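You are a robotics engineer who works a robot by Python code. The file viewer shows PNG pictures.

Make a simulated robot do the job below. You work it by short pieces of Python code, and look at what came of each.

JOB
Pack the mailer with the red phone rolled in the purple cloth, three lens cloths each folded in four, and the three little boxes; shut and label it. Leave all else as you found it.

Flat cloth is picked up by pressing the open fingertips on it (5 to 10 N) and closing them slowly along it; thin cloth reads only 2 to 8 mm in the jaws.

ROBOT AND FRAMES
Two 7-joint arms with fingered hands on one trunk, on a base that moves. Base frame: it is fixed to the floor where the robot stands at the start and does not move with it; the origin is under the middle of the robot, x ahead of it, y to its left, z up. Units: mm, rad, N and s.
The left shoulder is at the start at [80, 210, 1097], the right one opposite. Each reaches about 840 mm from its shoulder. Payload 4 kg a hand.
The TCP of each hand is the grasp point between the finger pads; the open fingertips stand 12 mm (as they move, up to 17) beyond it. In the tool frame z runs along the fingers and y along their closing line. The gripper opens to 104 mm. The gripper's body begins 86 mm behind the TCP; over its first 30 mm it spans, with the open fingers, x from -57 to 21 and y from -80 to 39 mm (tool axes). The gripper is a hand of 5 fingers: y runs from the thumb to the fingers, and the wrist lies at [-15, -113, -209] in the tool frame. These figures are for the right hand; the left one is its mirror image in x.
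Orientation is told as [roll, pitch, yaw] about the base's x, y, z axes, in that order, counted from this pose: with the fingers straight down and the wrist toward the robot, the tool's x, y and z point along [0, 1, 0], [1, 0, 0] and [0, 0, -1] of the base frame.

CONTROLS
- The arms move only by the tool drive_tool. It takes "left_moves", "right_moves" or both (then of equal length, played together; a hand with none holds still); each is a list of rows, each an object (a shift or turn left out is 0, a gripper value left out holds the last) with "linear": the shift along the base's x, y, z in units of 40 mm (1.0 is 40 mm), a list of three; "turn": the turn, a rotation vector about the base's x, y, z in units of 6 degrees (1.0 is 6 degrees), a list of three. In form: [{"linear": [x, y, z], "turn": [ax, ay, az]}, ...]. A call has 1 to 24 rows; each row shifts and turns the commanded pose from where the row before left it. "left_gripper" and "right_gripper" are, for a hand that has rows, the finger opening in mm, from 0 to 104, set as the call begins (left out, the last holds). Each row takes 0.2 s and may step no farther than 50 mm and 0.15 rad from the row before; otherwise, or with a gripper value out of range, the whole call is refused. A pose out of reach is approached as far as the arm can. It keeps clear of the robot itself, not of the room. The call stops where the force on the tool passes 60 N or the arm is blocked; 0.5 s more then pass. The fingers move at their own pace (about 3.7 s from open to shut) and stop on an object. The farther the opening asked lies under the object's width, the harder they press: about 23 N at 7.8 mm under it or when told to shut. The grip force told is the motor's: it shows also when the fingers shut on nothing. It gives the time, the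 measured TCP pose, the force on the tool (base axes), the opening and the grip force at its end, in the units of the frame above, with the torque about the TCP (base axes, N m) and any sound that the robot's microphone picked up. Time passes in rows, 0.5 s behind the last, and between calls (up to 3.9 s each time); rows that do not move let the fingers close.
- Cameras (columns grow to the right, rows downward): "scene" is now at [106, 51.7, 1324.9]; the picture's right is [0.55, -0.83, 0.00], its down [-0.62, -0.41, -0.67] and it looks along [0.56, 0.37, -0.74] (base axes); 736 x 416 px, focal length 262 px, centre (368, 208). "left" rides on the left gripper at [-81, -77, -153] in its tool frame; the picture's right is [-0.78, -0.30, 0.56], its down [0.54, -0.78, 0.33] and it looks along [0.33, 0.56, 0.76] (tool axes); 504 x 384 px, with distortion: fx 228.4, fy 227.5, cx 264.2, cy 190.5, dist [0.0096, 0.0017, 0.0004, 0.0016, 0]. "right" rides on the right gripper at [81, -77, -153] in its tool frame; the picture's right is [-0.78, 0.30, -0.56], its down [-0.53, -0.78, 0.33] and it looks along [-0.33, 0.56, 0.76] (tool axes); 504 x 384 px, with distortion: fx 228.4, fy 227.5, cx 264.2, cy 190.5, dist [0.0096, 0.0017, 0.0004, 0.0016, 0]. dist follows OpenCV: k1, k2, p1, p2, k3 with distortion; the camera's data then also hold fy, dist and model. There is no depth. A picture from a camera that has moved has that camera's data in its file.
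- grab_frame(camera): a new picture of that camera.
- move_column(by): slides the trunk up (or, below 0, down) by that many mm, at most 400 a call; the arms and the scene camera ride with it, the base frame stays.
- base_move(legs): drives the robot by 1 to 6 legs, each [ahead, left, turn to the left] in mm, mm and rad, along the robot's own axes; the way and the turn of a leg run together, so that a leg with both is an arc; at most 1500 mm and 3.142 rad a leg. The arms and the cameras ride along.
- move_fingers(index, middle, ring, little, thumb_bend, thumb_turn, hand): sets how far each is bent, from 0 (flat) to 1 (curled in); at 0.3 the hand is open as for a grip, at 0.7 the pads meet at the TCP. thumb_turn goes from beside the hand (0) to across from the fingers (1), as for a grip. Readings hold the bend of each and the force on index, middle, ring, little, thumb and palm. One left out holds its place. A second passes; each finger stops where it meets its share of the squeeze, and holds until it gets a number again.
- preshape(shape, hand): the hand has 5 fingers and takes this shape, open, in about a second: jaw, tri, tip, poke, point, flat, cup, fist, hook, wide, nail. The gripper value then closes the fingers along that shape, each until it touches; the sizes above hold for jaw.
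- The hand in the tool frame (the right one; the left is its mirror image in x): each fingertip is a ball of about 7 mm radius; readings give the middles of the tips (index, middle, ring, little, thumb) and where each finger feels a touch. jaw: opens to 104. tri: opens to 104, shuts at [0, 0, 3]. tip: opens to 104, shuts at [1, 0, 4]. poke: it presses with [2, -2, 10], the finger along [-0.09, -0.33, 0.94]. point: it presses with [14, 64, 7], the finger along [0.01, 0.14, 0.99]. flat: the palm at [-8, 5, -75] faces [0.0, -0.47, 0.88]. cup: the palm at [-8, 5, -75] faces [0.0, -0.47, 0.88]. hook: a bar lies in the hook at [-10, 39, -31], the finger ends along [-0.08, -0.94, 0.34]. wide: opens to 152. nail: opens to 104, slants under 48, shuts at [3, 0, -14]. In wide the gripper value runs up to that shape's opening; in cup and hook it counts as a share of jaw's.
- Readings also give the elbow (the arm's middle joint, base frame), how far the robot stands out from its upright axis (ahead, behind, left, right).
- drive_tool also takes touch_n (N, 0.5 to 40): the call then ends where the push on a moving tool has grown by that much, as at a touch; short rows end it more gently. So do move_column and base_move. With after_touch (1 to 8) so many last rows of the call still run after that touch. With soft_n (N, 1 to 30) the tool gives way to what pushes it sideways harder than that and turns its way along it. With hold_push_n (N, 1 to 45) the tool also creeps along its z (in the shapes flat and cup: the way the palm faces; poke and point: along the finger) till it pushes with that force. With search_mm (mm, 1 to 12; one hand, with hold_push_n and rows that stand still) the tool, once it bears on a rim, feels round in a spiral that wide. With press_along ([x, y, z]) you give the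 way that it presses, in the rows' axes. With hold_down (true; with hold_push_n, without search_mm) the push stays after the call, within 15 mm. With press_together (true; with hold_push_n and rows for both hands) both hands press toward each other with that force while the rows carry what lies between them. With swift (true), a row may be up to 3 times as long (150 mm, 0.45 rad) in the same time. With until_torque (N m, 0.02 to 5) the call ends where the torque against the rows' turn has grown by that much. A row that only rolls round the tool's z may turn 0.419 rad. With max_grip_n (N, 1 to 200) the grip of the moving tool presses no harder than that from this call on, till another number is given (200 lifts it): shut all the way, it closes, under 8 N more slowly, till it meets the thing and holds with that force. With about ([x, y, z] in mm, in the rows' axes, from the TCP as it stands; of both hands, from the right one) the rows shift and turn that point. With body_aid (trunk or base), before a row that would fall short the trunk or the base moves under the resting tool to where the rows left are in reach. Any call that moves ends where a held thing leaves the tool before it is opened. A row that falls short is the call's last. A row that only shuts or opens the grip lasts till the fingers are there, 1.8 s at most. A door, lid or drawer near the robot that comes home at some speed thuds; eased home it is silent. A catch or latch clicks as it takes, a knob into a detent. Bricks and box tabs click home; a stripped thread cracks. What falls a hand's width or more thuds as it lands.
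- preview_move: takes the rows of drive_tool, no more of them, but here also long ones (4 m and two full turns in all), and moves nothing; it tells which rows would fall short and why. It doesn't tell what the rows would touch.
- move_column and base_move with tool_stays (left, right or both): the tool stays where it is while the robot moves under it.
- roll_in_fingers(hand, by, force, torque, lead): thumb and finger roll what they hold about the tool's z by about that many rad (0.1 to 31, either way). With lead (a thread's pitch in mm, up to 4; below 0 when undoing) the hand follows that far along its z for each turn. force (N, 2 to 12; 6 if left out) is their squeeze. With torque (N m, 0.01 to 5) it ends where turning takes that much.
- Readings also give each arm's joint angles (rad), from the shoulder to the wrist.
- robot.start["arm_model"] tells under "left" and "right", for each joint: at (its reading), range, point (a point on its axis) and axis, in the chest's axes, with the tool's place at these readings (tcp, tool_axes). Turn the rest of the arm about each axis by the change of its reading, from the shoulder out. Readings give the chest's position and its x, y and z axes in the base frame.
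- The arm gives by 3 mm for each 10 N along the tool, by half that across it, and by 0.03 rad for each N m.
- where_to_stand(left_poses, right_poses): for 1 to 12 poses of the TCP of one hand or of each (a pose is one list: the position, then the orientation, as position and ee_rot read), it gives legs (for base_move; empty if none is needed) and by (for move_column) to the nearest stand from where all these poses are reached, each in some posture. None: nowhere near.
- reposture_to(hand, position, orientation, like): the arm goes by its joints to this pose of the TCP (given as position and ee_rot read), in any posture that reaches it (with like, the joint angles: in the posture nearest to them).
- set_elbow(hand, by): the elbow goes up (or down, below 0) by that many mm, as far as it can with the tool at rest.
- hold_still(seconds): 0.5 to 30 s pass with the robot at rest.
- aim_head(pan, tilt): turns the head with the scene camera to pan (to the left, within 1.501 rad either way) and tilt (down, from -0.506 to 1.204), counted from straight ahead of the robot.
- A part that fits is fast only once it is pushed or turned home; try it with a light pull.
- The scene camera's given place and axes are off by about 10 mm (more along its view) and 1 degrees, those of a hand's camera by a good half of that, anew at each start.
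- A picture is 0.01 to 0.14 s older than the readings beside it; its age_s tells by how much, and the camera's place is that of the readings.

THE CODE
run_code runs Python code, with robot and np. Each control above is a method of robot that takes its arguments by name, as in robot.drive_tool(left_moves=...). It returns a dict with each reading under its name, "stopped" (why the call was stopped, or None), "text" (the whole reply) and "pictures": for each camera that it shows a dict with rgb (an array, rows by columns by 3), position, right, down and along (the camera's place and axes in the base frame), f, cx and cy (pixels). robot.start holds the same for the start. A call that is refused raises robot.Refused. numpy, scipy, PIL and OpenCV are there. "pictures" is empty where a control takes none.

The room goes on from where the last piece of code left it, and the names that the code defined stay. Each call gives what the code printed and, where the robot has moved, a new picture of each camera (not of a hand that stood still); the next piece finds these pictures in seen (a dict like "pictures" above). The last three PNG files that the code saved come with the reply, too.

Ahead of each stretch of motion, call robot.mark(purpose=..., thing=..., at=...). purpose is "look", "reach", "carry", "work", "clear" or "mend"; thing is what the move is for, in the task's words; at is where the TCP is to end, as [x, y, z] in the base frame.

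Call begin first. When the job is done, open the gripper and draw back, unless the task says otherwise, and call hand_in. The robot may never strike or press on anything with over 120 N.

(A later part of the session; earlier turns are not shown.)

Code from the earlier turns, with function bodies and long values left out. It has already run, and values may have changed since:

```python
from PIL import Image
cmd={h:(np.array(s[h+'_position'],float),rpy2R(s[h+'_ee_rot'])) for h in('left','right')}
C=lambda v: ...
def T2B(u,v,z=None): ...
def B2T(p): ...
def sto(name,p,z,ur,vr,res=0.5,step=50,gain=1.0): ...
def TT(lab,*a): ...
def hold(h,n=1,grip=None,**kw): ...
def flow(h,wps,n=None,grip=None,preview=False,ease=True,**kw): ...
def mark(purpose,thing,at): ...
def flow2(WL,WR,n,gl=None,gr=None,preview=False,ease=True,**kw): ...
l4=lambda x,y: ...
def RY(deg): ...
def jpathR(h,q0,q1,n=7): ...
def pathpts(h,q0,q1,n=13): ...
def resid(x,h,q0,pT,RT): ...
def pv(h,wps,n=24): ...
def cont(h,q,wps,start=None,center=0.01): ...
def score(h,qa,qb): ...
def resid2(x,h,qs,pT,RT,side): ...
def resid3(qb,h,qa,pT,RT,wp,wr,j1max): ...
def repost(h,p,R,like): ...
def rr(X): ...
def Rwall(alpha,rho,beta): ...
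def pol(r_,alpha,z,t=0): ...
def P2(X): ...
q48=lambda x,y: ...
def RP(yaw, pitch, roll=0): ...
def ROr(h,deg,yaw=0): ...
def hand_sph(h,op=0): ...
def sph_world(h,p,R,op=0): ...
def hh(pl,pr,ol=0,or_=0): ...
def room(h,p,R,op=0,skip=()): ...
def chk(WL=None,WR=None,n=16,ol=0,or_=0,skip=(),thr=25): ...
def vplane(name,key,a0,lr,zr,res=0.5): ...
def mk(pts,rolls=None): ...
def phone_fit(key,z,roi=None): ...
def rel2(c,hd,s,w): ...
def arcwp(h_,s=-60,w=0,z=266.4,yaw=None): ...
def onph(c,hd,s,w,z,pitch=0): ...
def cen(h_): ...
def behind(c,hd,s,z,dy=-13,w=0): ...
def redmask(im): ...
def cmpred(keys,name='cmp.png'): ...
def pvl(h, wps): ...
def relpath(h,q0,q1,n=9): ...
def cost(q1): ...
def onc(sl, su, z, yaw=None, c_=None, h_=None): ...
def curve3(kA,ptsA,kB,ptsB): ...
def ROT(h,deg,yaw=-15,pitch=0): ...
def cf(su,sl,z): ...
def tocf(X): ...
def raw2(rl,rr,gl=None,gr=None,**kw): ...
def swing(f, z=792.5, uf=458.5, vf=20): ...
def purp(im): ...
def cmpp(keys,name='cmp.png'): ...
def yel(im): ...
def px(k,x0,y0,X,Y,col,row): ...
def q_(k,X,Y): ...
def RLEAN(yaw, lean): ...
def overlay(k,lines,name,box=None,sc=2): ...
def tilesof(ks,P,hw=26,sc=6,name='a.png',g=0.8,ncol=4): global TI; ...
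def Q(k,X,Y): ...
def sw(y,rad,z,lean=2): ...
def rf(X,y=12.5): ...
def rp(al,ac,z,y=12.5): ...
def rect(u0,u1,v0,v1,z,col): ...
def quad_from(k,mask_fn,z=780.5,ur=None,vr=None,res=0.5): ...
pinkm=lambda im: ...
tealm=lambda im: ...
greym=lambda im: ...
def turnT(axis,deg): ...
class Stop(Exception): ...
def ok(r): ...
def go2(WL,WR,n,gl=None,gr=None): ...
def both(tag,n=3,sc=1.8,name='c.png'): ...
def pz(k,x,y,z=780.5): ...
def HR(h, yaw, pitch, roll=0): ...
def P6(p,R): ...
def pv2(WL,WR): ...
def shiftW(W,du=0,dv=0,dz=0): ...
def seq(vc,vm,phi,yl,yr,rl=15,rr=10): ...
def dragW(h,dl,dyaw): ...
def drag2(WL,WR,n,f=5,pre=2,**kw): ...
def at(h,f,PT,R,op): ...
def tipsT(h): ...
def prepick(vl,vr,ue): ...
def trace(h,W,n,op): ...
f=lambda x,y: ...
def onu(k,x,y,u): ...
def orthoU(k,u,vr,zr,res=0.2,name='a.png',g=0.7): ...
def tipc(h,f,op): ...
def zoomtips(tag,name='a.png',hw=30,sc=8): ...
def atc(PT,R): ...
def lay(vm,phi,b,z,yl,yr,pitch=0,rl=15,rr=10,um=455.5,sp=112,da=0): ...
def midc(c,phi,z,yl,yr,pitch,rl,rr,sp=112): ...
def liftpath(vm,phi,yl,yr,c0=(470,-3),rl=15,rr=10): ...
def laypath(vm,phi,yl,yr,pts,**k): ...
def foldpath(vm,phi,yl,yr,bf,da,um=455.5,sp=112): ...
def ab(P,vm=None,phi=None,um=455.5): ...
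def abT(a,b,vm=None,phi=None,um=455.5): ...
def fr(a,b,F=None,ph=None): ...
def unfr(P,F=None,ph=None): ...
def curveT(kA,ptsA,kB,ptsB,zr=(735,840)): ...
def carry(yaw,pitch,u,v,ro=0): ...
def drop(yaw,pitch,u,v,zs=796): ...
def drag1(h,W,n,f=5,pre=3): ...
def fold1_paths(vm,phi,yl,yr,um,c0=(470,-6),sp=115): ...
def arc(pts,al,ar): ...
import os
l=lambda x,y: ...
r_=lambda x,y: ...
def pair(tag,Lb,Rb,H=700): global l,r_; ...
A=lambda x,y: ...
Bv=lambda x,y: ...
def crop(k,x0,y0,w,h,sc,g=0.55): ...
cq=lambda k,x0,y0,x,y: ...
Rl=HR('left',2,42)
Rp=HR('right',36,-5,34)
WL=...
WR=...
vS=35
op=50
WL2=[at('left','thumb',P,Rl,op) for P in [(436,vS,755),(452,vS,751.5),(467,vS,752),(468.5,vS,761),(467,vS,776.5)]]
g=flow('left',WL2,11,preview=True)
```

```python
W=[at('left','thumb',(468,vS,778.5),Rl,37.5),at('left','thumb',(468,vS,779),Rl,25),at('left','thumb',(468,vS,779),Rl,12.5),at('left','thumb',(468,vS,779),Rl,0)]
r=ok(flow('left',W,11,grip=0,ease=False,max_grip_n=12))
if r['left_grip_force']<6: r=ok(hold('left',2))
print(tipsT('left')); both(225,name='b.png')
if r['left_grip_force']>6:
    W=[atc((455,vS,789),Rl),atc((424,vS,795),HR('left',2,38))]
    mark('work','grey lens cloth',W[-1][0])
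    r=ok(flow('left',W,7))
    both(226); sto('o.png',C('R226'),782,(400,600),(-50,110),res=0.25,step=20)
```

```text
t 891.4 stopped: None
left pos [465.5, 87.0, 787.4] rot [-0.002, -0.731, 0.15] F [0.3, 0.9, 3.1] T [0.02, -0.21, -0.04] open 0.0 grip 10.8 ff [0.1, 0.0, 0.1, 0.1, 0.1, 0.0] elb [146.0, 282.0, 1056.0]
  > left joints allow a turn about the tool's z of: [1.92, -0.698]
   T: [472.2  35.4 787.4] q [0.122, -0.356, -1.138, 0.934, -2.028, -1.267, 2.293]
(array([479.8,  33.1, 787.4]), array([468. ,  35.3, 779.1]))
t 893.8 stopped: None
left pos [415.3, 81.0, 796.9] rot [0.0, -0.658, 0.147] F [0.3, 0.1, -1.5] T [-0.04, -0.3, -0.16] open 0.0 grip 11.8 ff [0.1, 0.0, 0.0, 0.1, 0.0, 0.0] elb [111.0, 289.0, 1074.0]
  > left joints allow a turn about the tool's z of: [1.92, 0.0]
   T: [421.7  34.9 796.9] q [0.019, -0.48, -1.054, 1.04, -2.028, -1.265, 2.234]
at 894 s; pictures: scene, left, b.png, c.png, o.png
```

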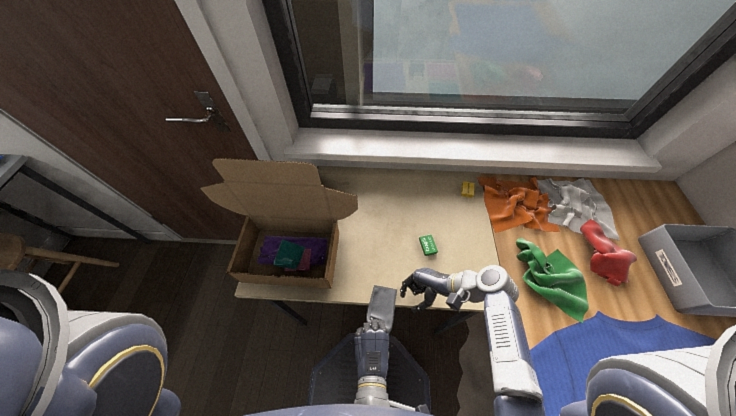

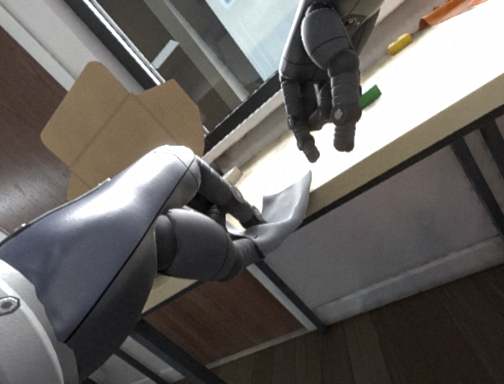

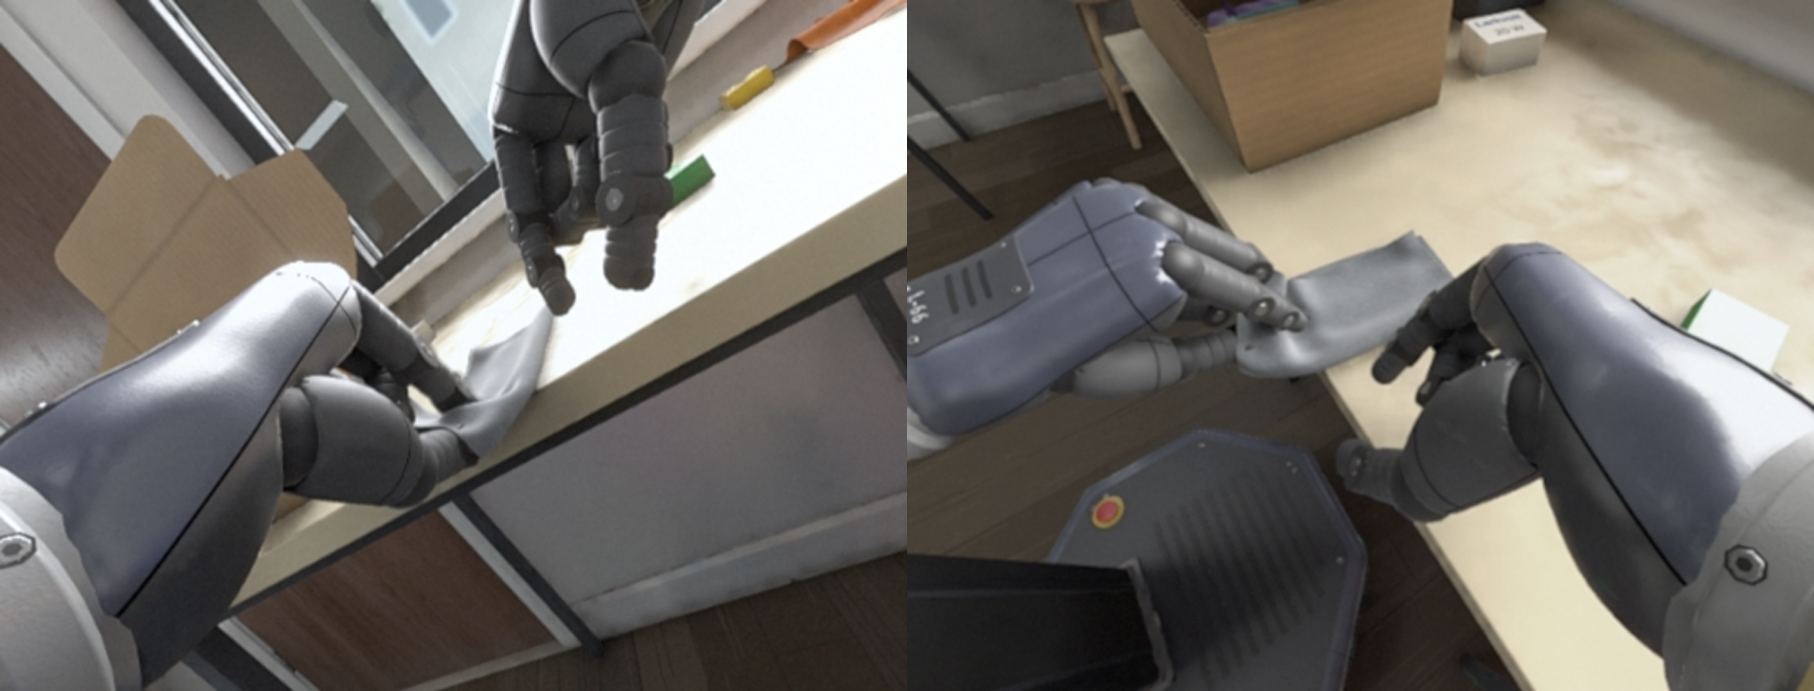

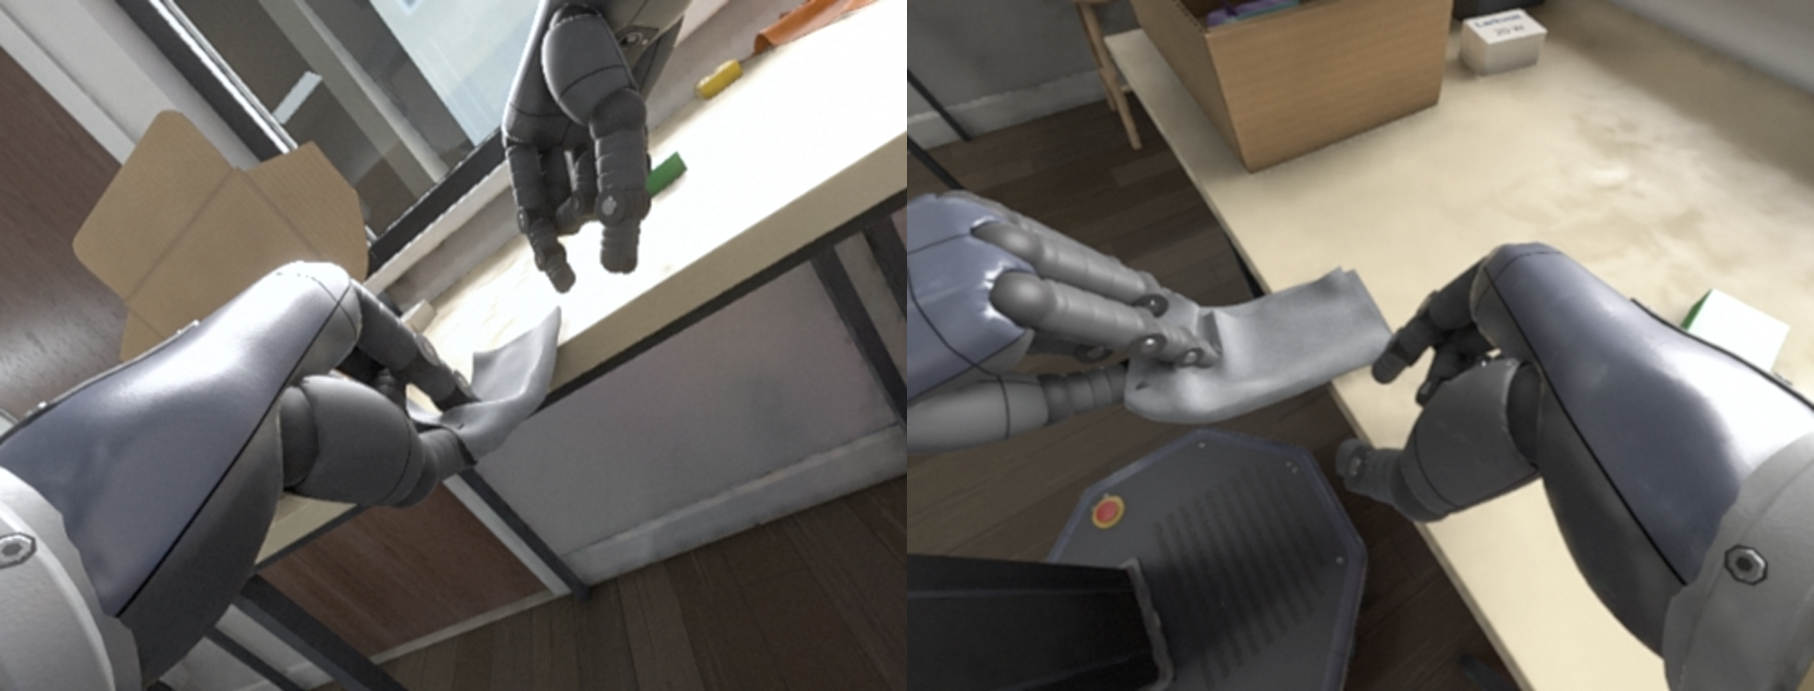

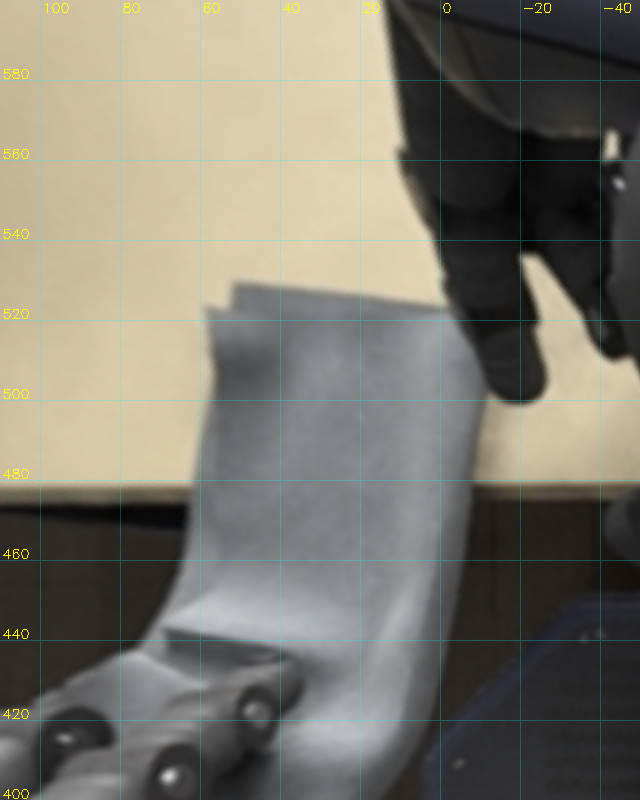

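```python
RF2=HR('right',36,-5,34); opr=30
Wr=[at('right','index',(488,-8,801),RF2,opr),at('right','index',(484.5,0,794),RF2,opr),at('right','index',(484.5,0,787.3),RF2,opr)]
for ro in (4,7,10):
    WL=[atc((432,35,806),HR('left',2,28,ro*0.4)),atc((446,35+ro*0.2,815),HR('left',1,14,ro*0.8)),atc((463,33+ro*0.6,819),HR('left',0,0,ro))]
    sv=dict(cmd); cmd['right']=Wr[-1]; chk(WL,None,9,0,opr); cmd.update(sv)
```

```text
hand-hand min (1, 25, 25) row 9 | tcp dist [70, 68, 65, 63, 61]
   left {}
   right {'table': ((-8, 2), 0)}
hand-hand min (9, 25, 25) row 9 | tcp dist [70, 68, 65, 64, 63]
   left {}
   right {'table': ((-8, 2), 0)}
hand-hand min (17, 25, 25) row 9 | tcp dist [70, 68, 66, 64, 64]
   left {}
   right {'table': ((-8, 2), 0)}
at 894 s; pictures: none, as the robot has not moved
```

```python
WL=[atc((432,35,806),HR('left',1,28,3)),atc((446,36,815),HR('left',-1,14,6)),atc((463,37,819),HR('left',-3,0,7))]
sv=dict(cmd); cmd['right']=Wr[-1]; chk(WL,None,9,0,opr)
cmd['left']=WL[-1]
WL3=[atc((464,37,818.5),HR('left',-3,-2,7)),atc((468,34,814),HR('left',-4,-10,3)),atc((476,29,804),HR('left',-5,-22,-6))]
WR3=[at('right','index',(485,-4,798),RF2,opr),at('right','index',(488,-42,808),RF2,opr),at('right','index',(495,-85,815),RF2,opr)]
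chk(WL3,WR3,10,0,opr); cmd.update(sv)
g=flow('left',WL,9,preview=True) and flow('right',Wr,6,preview=True)
if g:
    mark('work','grey lens cloth',Wr[-1][0])
    r=ok(flow('right',Wr,6)); print(tipsT('right'))
    mark('work','grey lens cloth',WL[-1][0])
    r=ok(flow('left',WL,9))
both(227); Image.fromarray(pair(227,(210,160,340,290),(170,110,310,240))).save('z.png'); sto('o.png',C('R227'),782,(400,600),(-50,110),res=0.25,step=20)
```

```text
hand-hand min (14, 25, 25) row 9 | tcp dist [70, 68, 65, 63, 62]
   left {}
   right {'table': ((-8, 2), 0)}
hand-hand min (7, 25, 25) row 2 | tcp dist [62, 63, 79, 99, 119, 130]
   left {'table': ((13, 0), 10)}
   right {'table': ((-8, 2), 0)}
9 rows, max step 7 mm 0.090 rad: every row is in reach
6 rows, max step 10 mm 0.000 rad: every row is in reach
t 895.5 stopped: None
right pos [469.4, 36.5, 792.5] rot [0.597, 0.066, 0.789] F [-1.6, -0.1, 6.4] T [-0.1, -0.15, -0.18] open 29.7 grip 0.0 ff [3.4, 0.0, 0.1, 0.1, 0.1, 0.0] elb [204.0, -157.0, 1054.0]
  > right joints allow a turn about the tool's z of: [3.316, -2.443]
   T: [470.6 -15.2 792.5] q [-0.222, -0.298, 0.22, 1.492, 0.932, -1.173, -0.808]
(array([484.5,  -0.4, 789.2]), array([451.7, -28.5, 792.3]))
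t 898.4 stopped: None
left pos [456.5, 88.0, 822.8] rot [-0.124, 0.003, 0.058] F [0.7, 0.0, 1.8] T [0.08, -0.02, -0.11] open 0.0 grip 12.1 ff [0.0, 0.0, 0.0, 0.1, 0.1, 0.0] elb [88.0, 273.0, 1088.0]
  > left joints allow a turn about the tool's z of: [3.316, -0.524]
   T: [463.4  37.4 822.8] q [0.068, -0.557, -0.721, 1.73, -0.768, -0.749, 0.874]
at 898 s; pictures: scene, right, left, c.png, z.png, o.png
```

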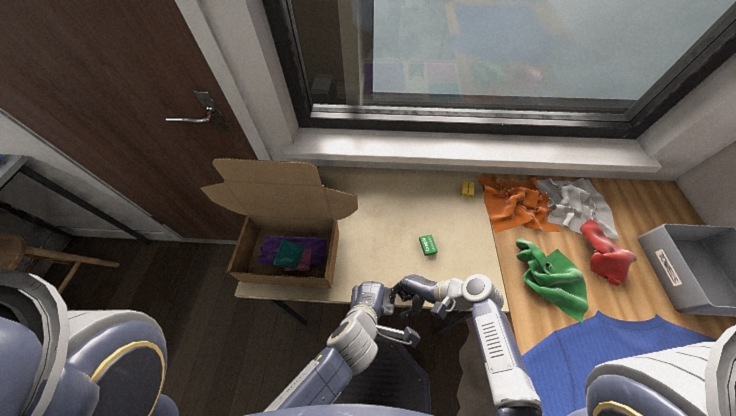

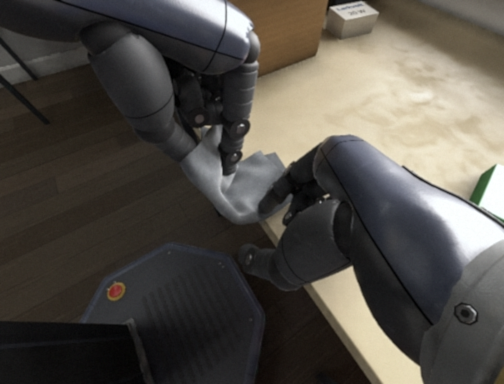

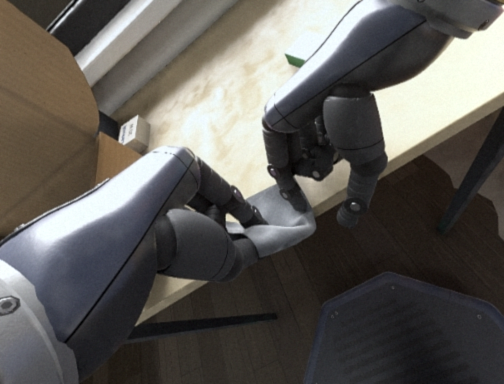

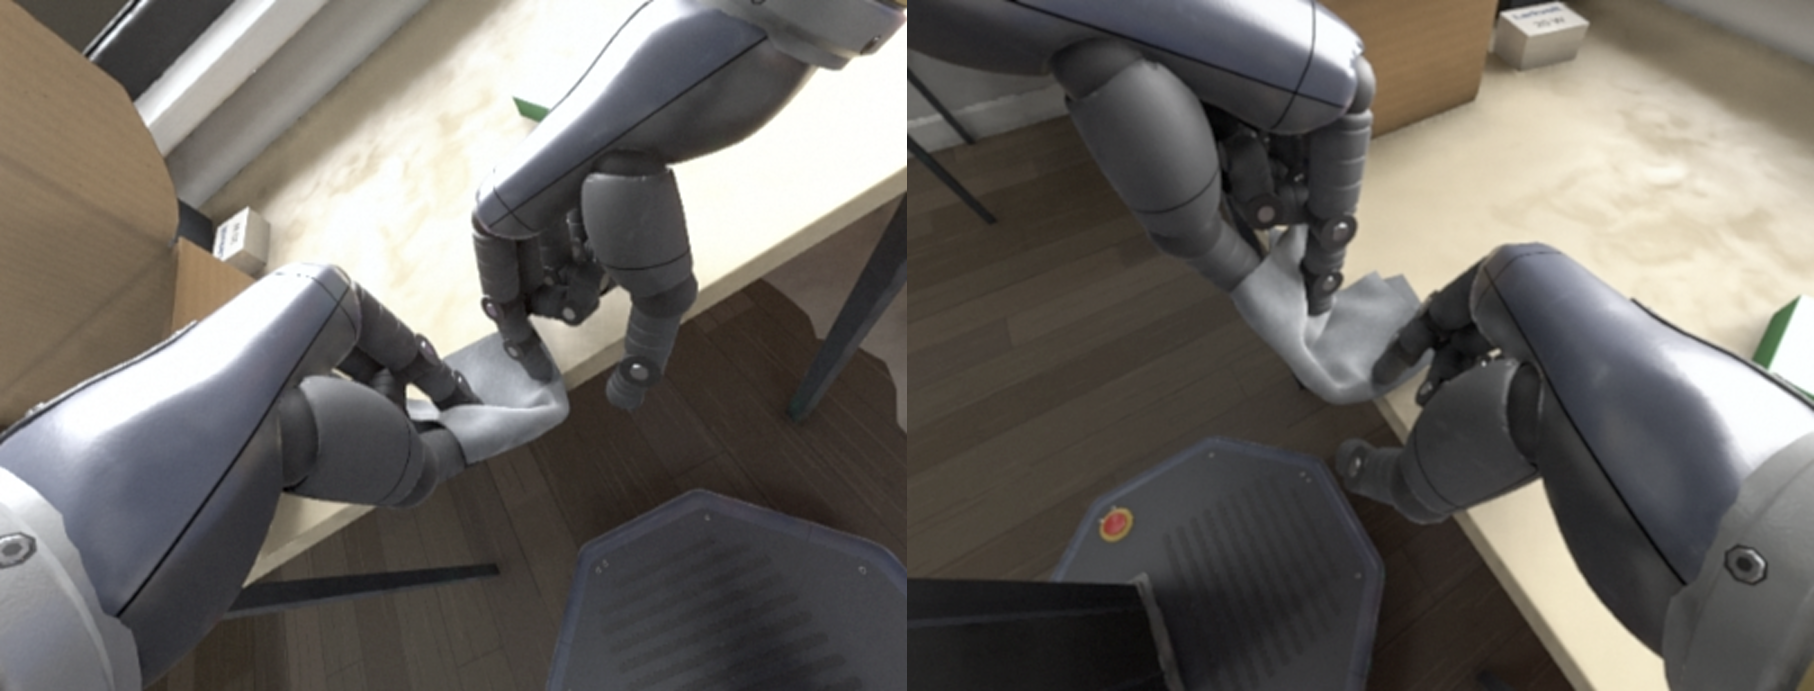

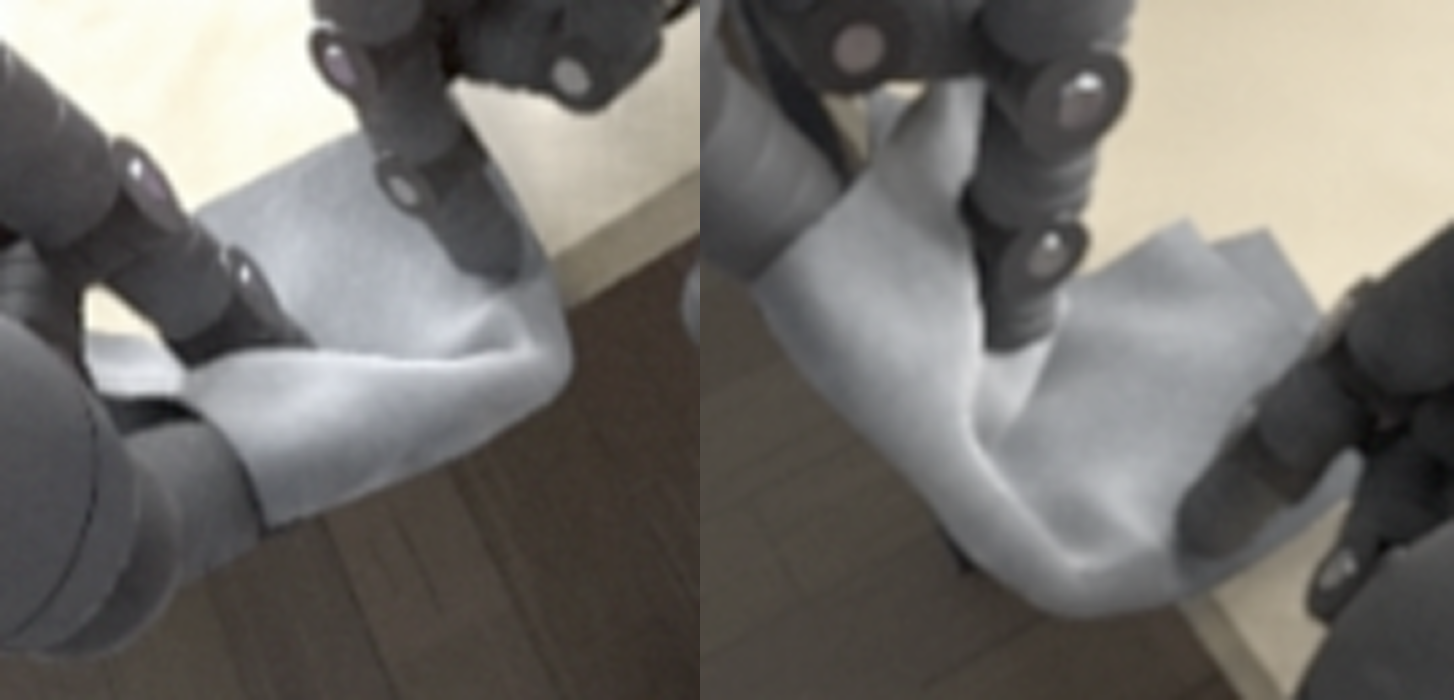

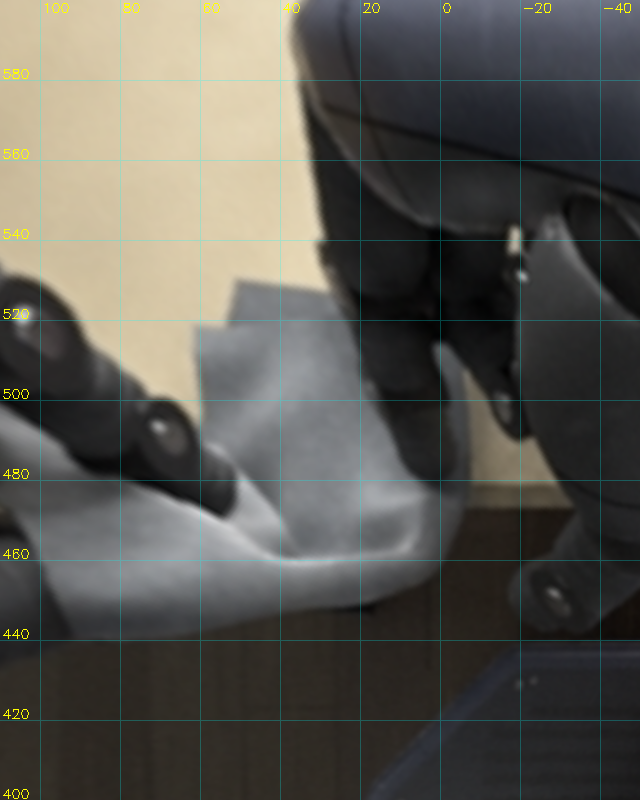

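```python
WL3=[atc((464,37,818.5),HR('left',-3,-1,8)),atc((468,35,814),HR('left',-4,-10,4)),atc((477,29,804),HR('left',-5,-22,-5))]
WR3=[at('right','index',(485,-3,799),RF2,opr),at('right','index',(488,-42,809),RF2,opr),at('right','index',(495,-85,815),RF2,opr)]
chk(WL3,WR3,10,0,opr)
r=ok(flow('right',WR3[:1],2))
chk(WL3,WR3[1:],9,0,opr)
if flow2(WL3,WR3[1:],8,preview=True):
    mark('work','grey lens cloth',WL3[-1][0])
    r=ok(flow2(WL3,WR3[1:],8))
both(228); Image.fromarray(pair(228,(210,160,340,290),(180,80,320,210))).save('z.png'); sto('o.png',C('R228'),782,(400,600),(-50,110),res=0.25,step=20)
```

```text
hand-hand min (8, 25, 25) row 2 | tcp dist [62, 61, 79, 100, 119, 130]
   left {'table': ((13, 0), 10)}
   right {'table': ((-8, 2), 0)}
t 899.2 stopped: None
right pos [468.7, 33.0, 801.5] rot [0.595, 0.073, 0.791] F [-2.1, -1.4, 0.0] T [-0.07, -0.07, -0.21] open 32.9 grip 0.1 ff [0.0, 0.0, 0.1, 0.0, 0.0, 0.1] elb [201.0, -158.0, 1055.0]
  > right joints allow a turn about the tool's z of: [3.142, -2.618]
   T: [469.5 -18.6 801.5] q [-0.22, -0.311, 0.227, 1.534, 0.918, -1.201, -0.784]
hand-hand min (15, 25, 25) row 0 | tcp dist [60, 73, 91, 110, 127]
   left {'table': ((13, 0), 9)}
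   right {'table': ((-1, 2), 0)}
max step 13 mm 0.069 rad: every row is in reach
t 901.4 stopped: None
left pos [473.5, 80.9, 807.0] rot [0.098, 0.384, 0.065] F [0.0, 1.0, -0.3] T [-0.16, -0.15, 0.0] open 0.0 grip 12.5 ff [0.0, 0.1, 0.0, 0.0, 0.1, 0.0] elb [262.0, 312.0, 1035.0]
right pos [488.1, -48.2, 817.2] rot [0.597, 0.073, 0.791] F [-0.4, -0.5, 0.1] T [-0.13, 0.18, 0.17] open 30.8 grip 0.0 ff [0.0, 0.0, 0.1, 0.0, 0.0, 0.0] elb [222.0, -139.0, 1047.0]
  > left joints allow a turn about the tool's z of: [3.142, -2.269]
  > right joints allow a turn about the tool's z of: [2.269, -0.873]
   left T: [479.5  28.5 807. ] q [0.192, 0.054, -1.216, 1.515, -0.215, -1.452, 0.946]
   right T: [ 479.9 -101.5  817.2] q [-0.152, -0.229, 0.501, 1.515, 0.894, -1.497, -0.955]
at 901 s; pictures: scene, right, left, c.png, z.png, o.png
```

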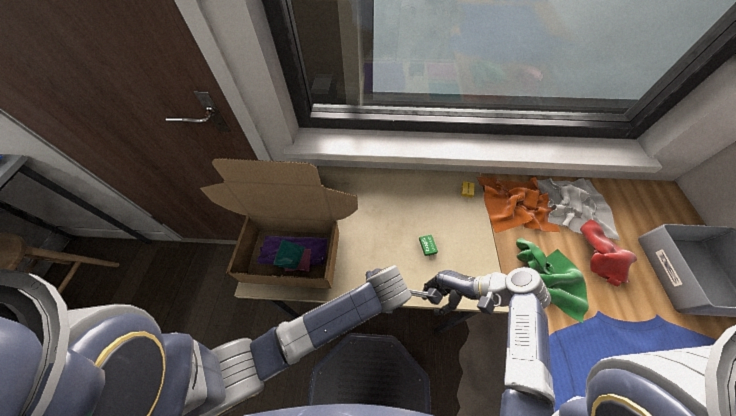

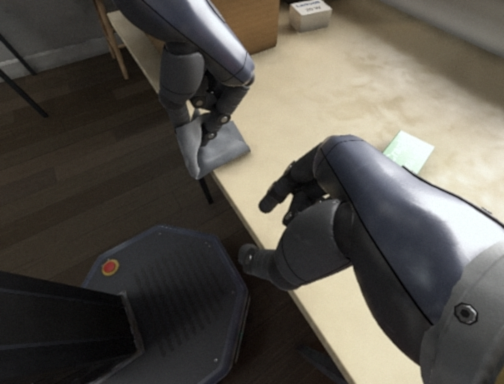

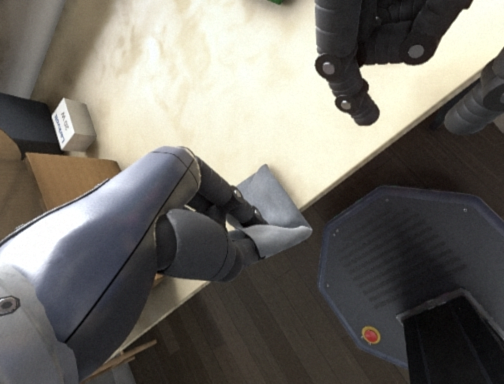

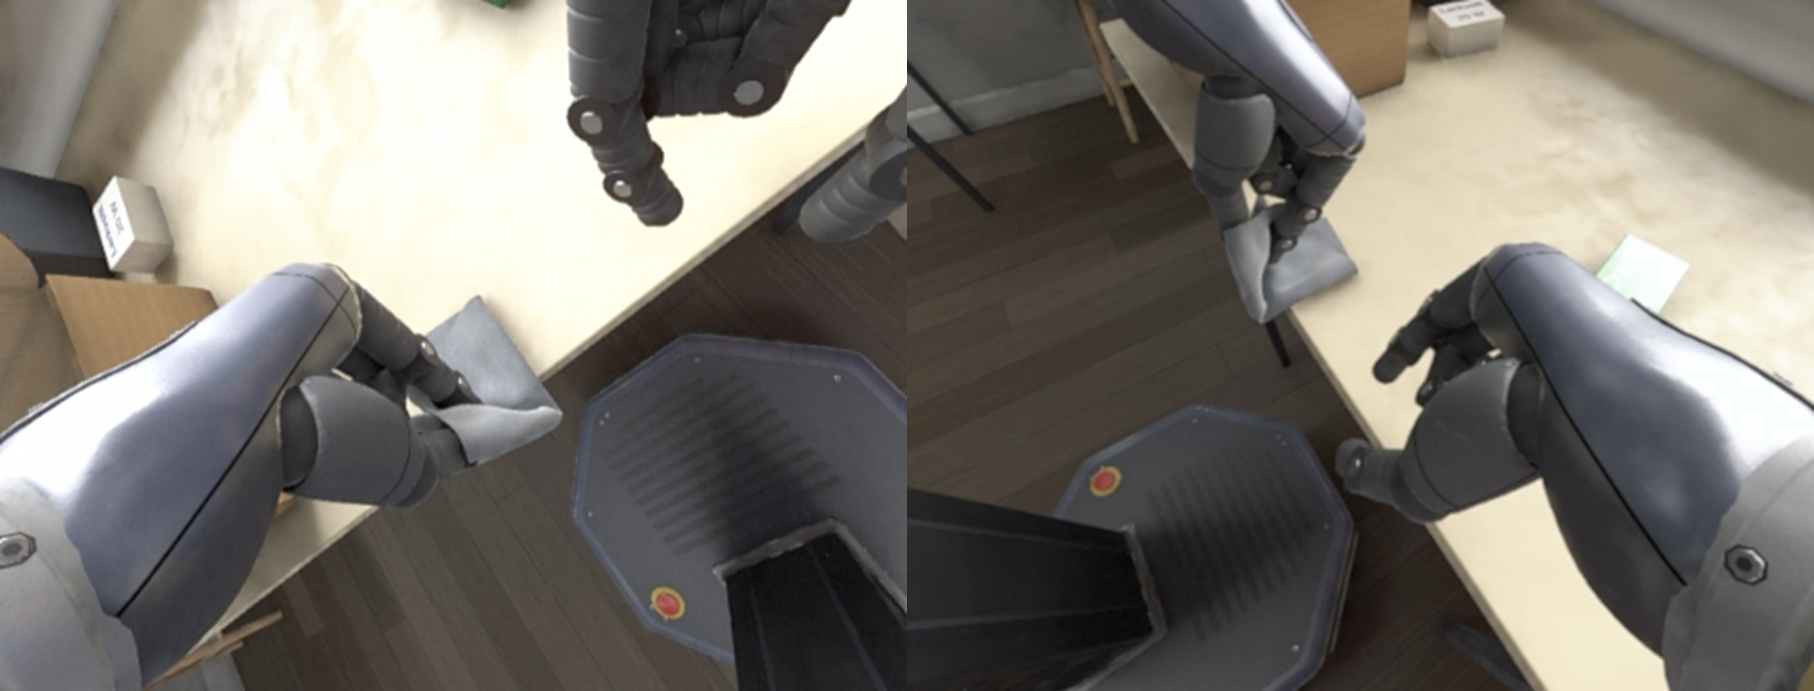

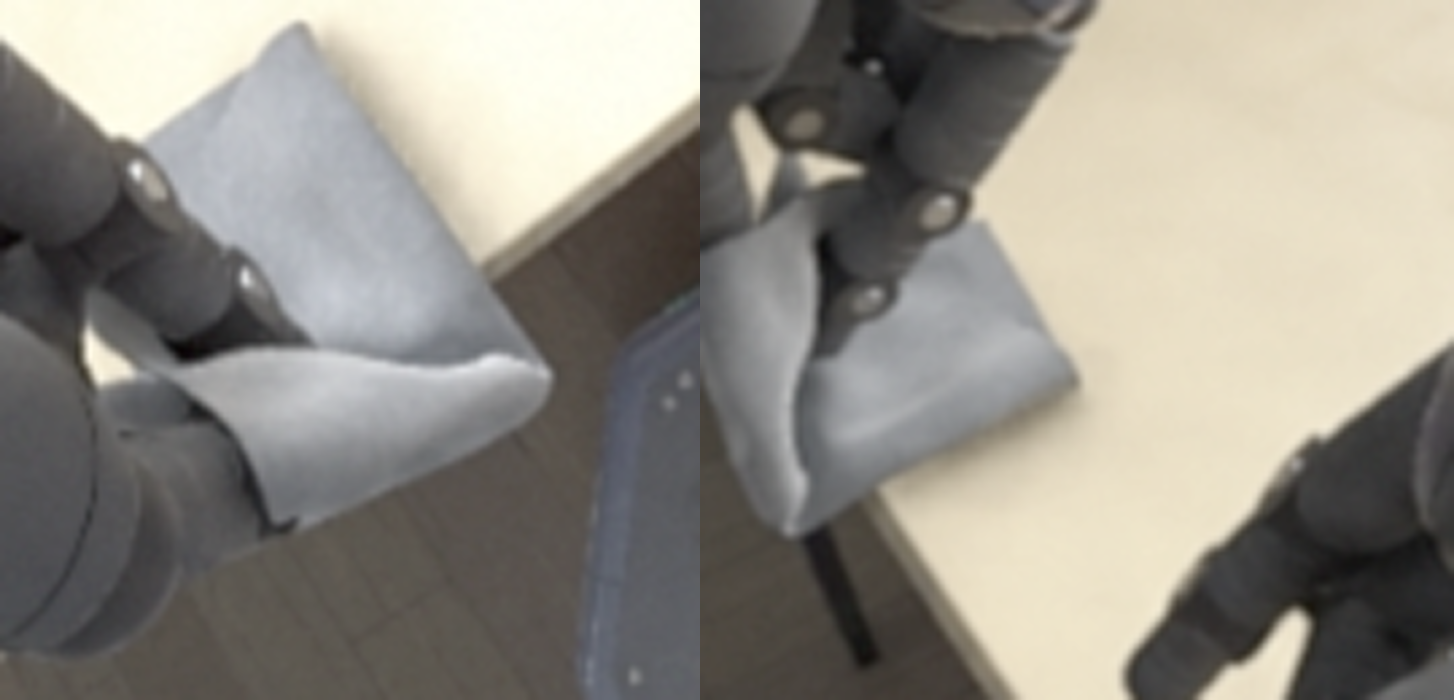

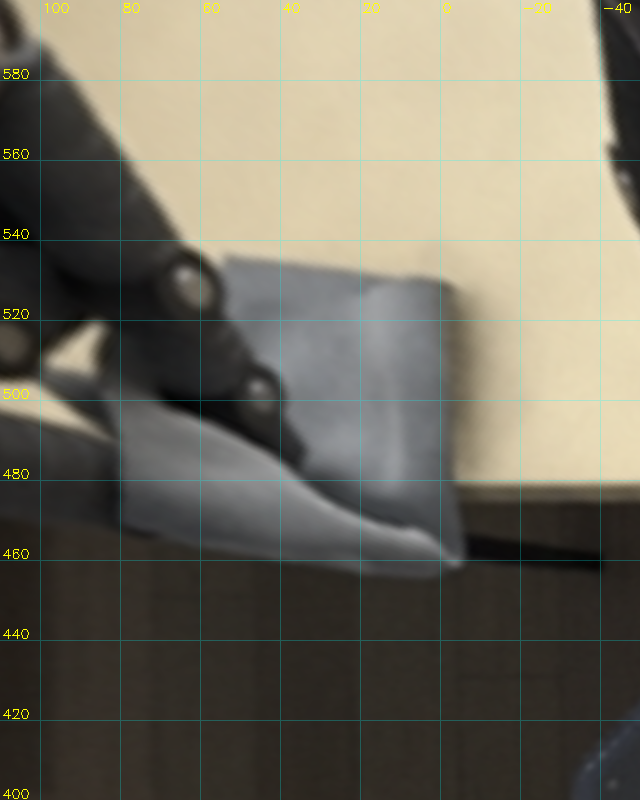

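```python
print(tipsT('left'))
TT('crease top',('L228',*f(478,464)),('R228',*f(1224-907,233))); TT('kink',('L228',*f(561,413)),('R228',*f(1261-907,322)))
W1=[at('left','thumb',(476,27,805),HR('left',-5,-16,-5),24),at('left','thumb',(481,26,804),HR('left',-4,-8,-4),44)]
for w,o in zip(W1,(24,44)): print(B2T(w[0]+w[1]@tipc('left','index',o)))
chk(W1,None,8,30,opr); g=flow('left',W1,8,preview=True)
if g:
    r=ok(flow('left',W1,8,grip=44,ease=False))
    print(tipsT('left')); both(229); Image.fromarray(pair(229,(210,180,350,330),(180,80,320,210))).save('z.png'); sto('o.png',C('R229'),784,(400,600),(-50,110),res=0.25,step=20)
```

```text
(array([482.2,  26.4, 799.8]), array([471.1,  29.9, 807.9]))
crease top [461.9  17.1 835.1] [0.8, 0.8]
kink [459.9   1.3 773.9] [0.1, 0.1]
[513.2  24.2 793.8]
[539.1  22.  795.3]
hand-hand min (38, 25, 25) row 0 | tcp dist [130, 129, 129, 130, 130]
   left {'table': ((5, 0), 2)}
   right {'table': ((15, 2), 0)}
8 rows, max step 7 mm 0.037 rad: every row is in reach
t 904.0 stopped: None
left pos [505.4, 80.9, 802.7] rot [0.072, 0.148, 0.052] F [0.7, 0.6, -0.7] T [-0.13, -0.06, -0.11] open 44.5 grip 0.1 ff [0.0, 0.1, 0.1, 0.0, 0.0, 0.0] elb [217.0, 295.0, 1038.0]
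  > left joints allow a turn about the tool's z of: [3.84, -2.094]
   T: [511.2  25.  802.7] q [0.225, -0.103, -1.15, 1.511, -0.538, -1.211, 0.944]
(array([539.5,  23.7, 793.9]), array([481.6,  27.1, 805.1]))
at 904 s; pictures: scene, left, c.png, z.png, o.png
```

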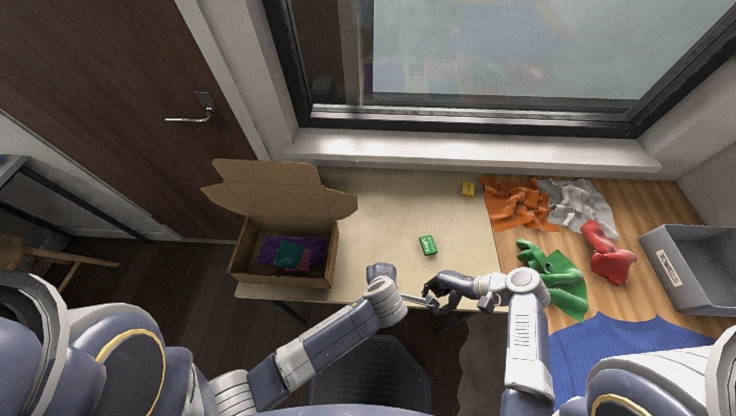

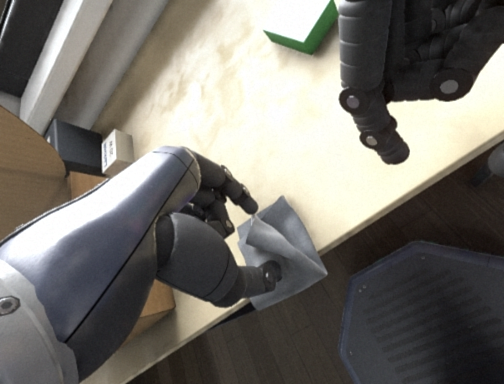

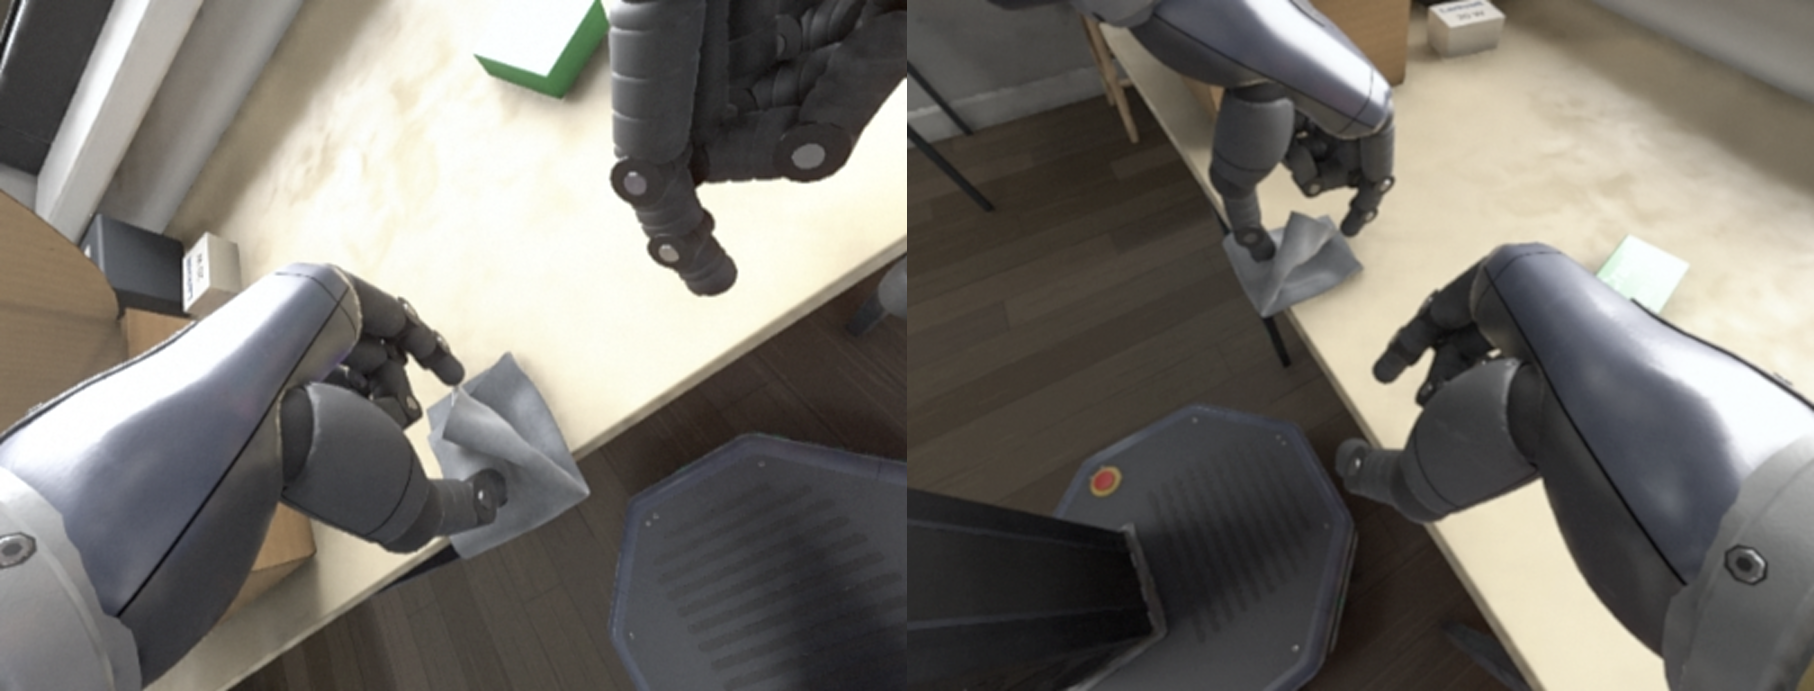

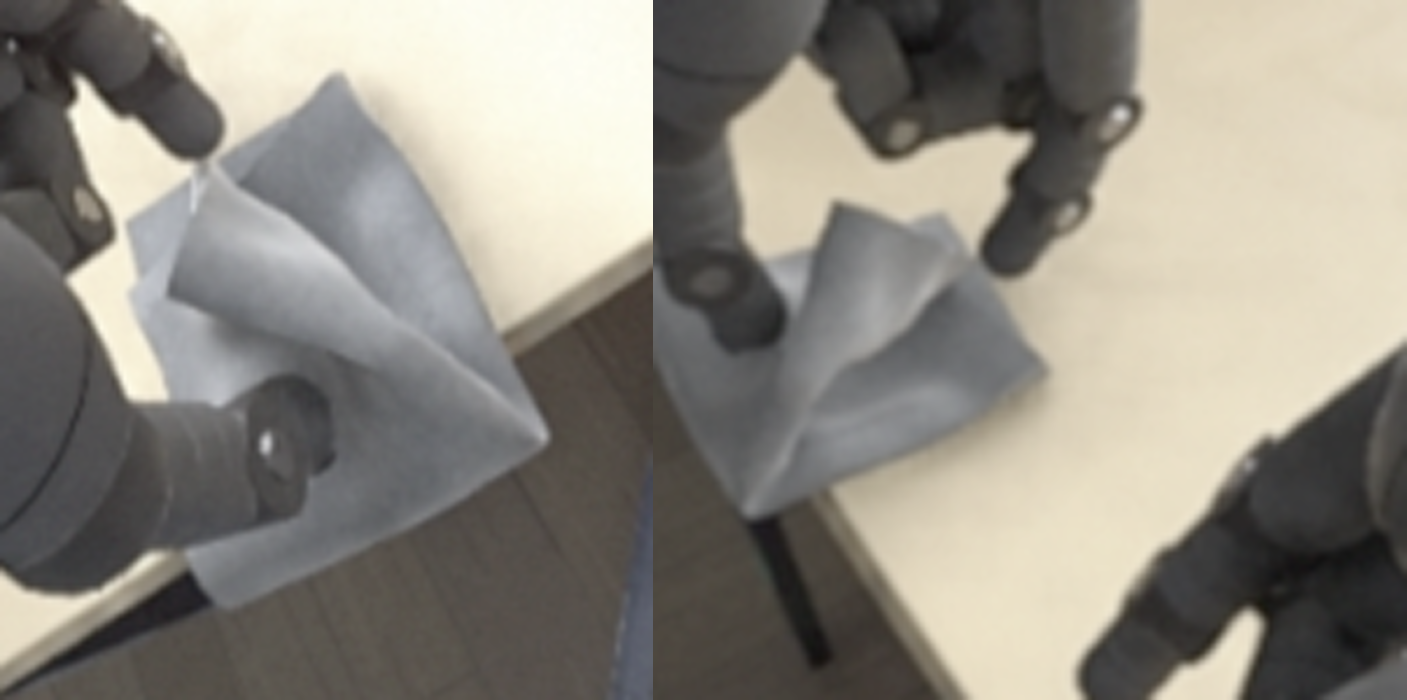

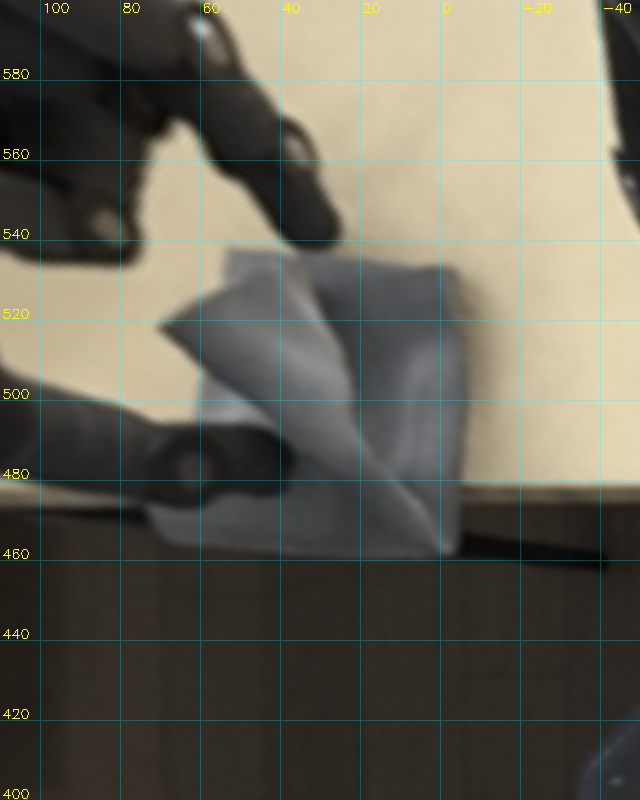

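```python
both(230,n=6,name='b.png'); os.remove('b.png')
Image.fromarray(pair(230,(228,185,335,320),(168,105,262,185),H=810)).save('z.png')
l0=lambda x,y:(210+(x+.5)/(700/150)-.5,180+(y+.5)/(700/150)-.5); r0=lambda x,y:(180+(x-653+.5)/(700/130)-.5,80+(y+.5)/(700/130)-.5)
TT('crease end',('L229',*l0(168,295)),('R229',*r0(835,203)))
TT('roll far end',('L229',*l0(210,165)),('R229',*r0(945,245)))
TT('kink',('L229',*l0(548,437)),('R229',*r0(748,517)))
TT('far right',('L229',*l0(338,72)),('R229',*r0(1047,370)))
TT('far left',('L229',*l0(127,220)),('R229',*r0(943,214)))
```

```text
crease end [504.9  27.8 821.4] [0.5, 0.5]
roll far end [521.7  15.1 812.6] [1.0, 1.0]
kink [462.3   1.1 778.4] [0.0, 0.0]
far right [533.5  -2.8 784.7] [0.9, 0.9]
far left [541.5  59.7 777.1] [0.7, 0.7]
at 904 s; pictures: z.png
```

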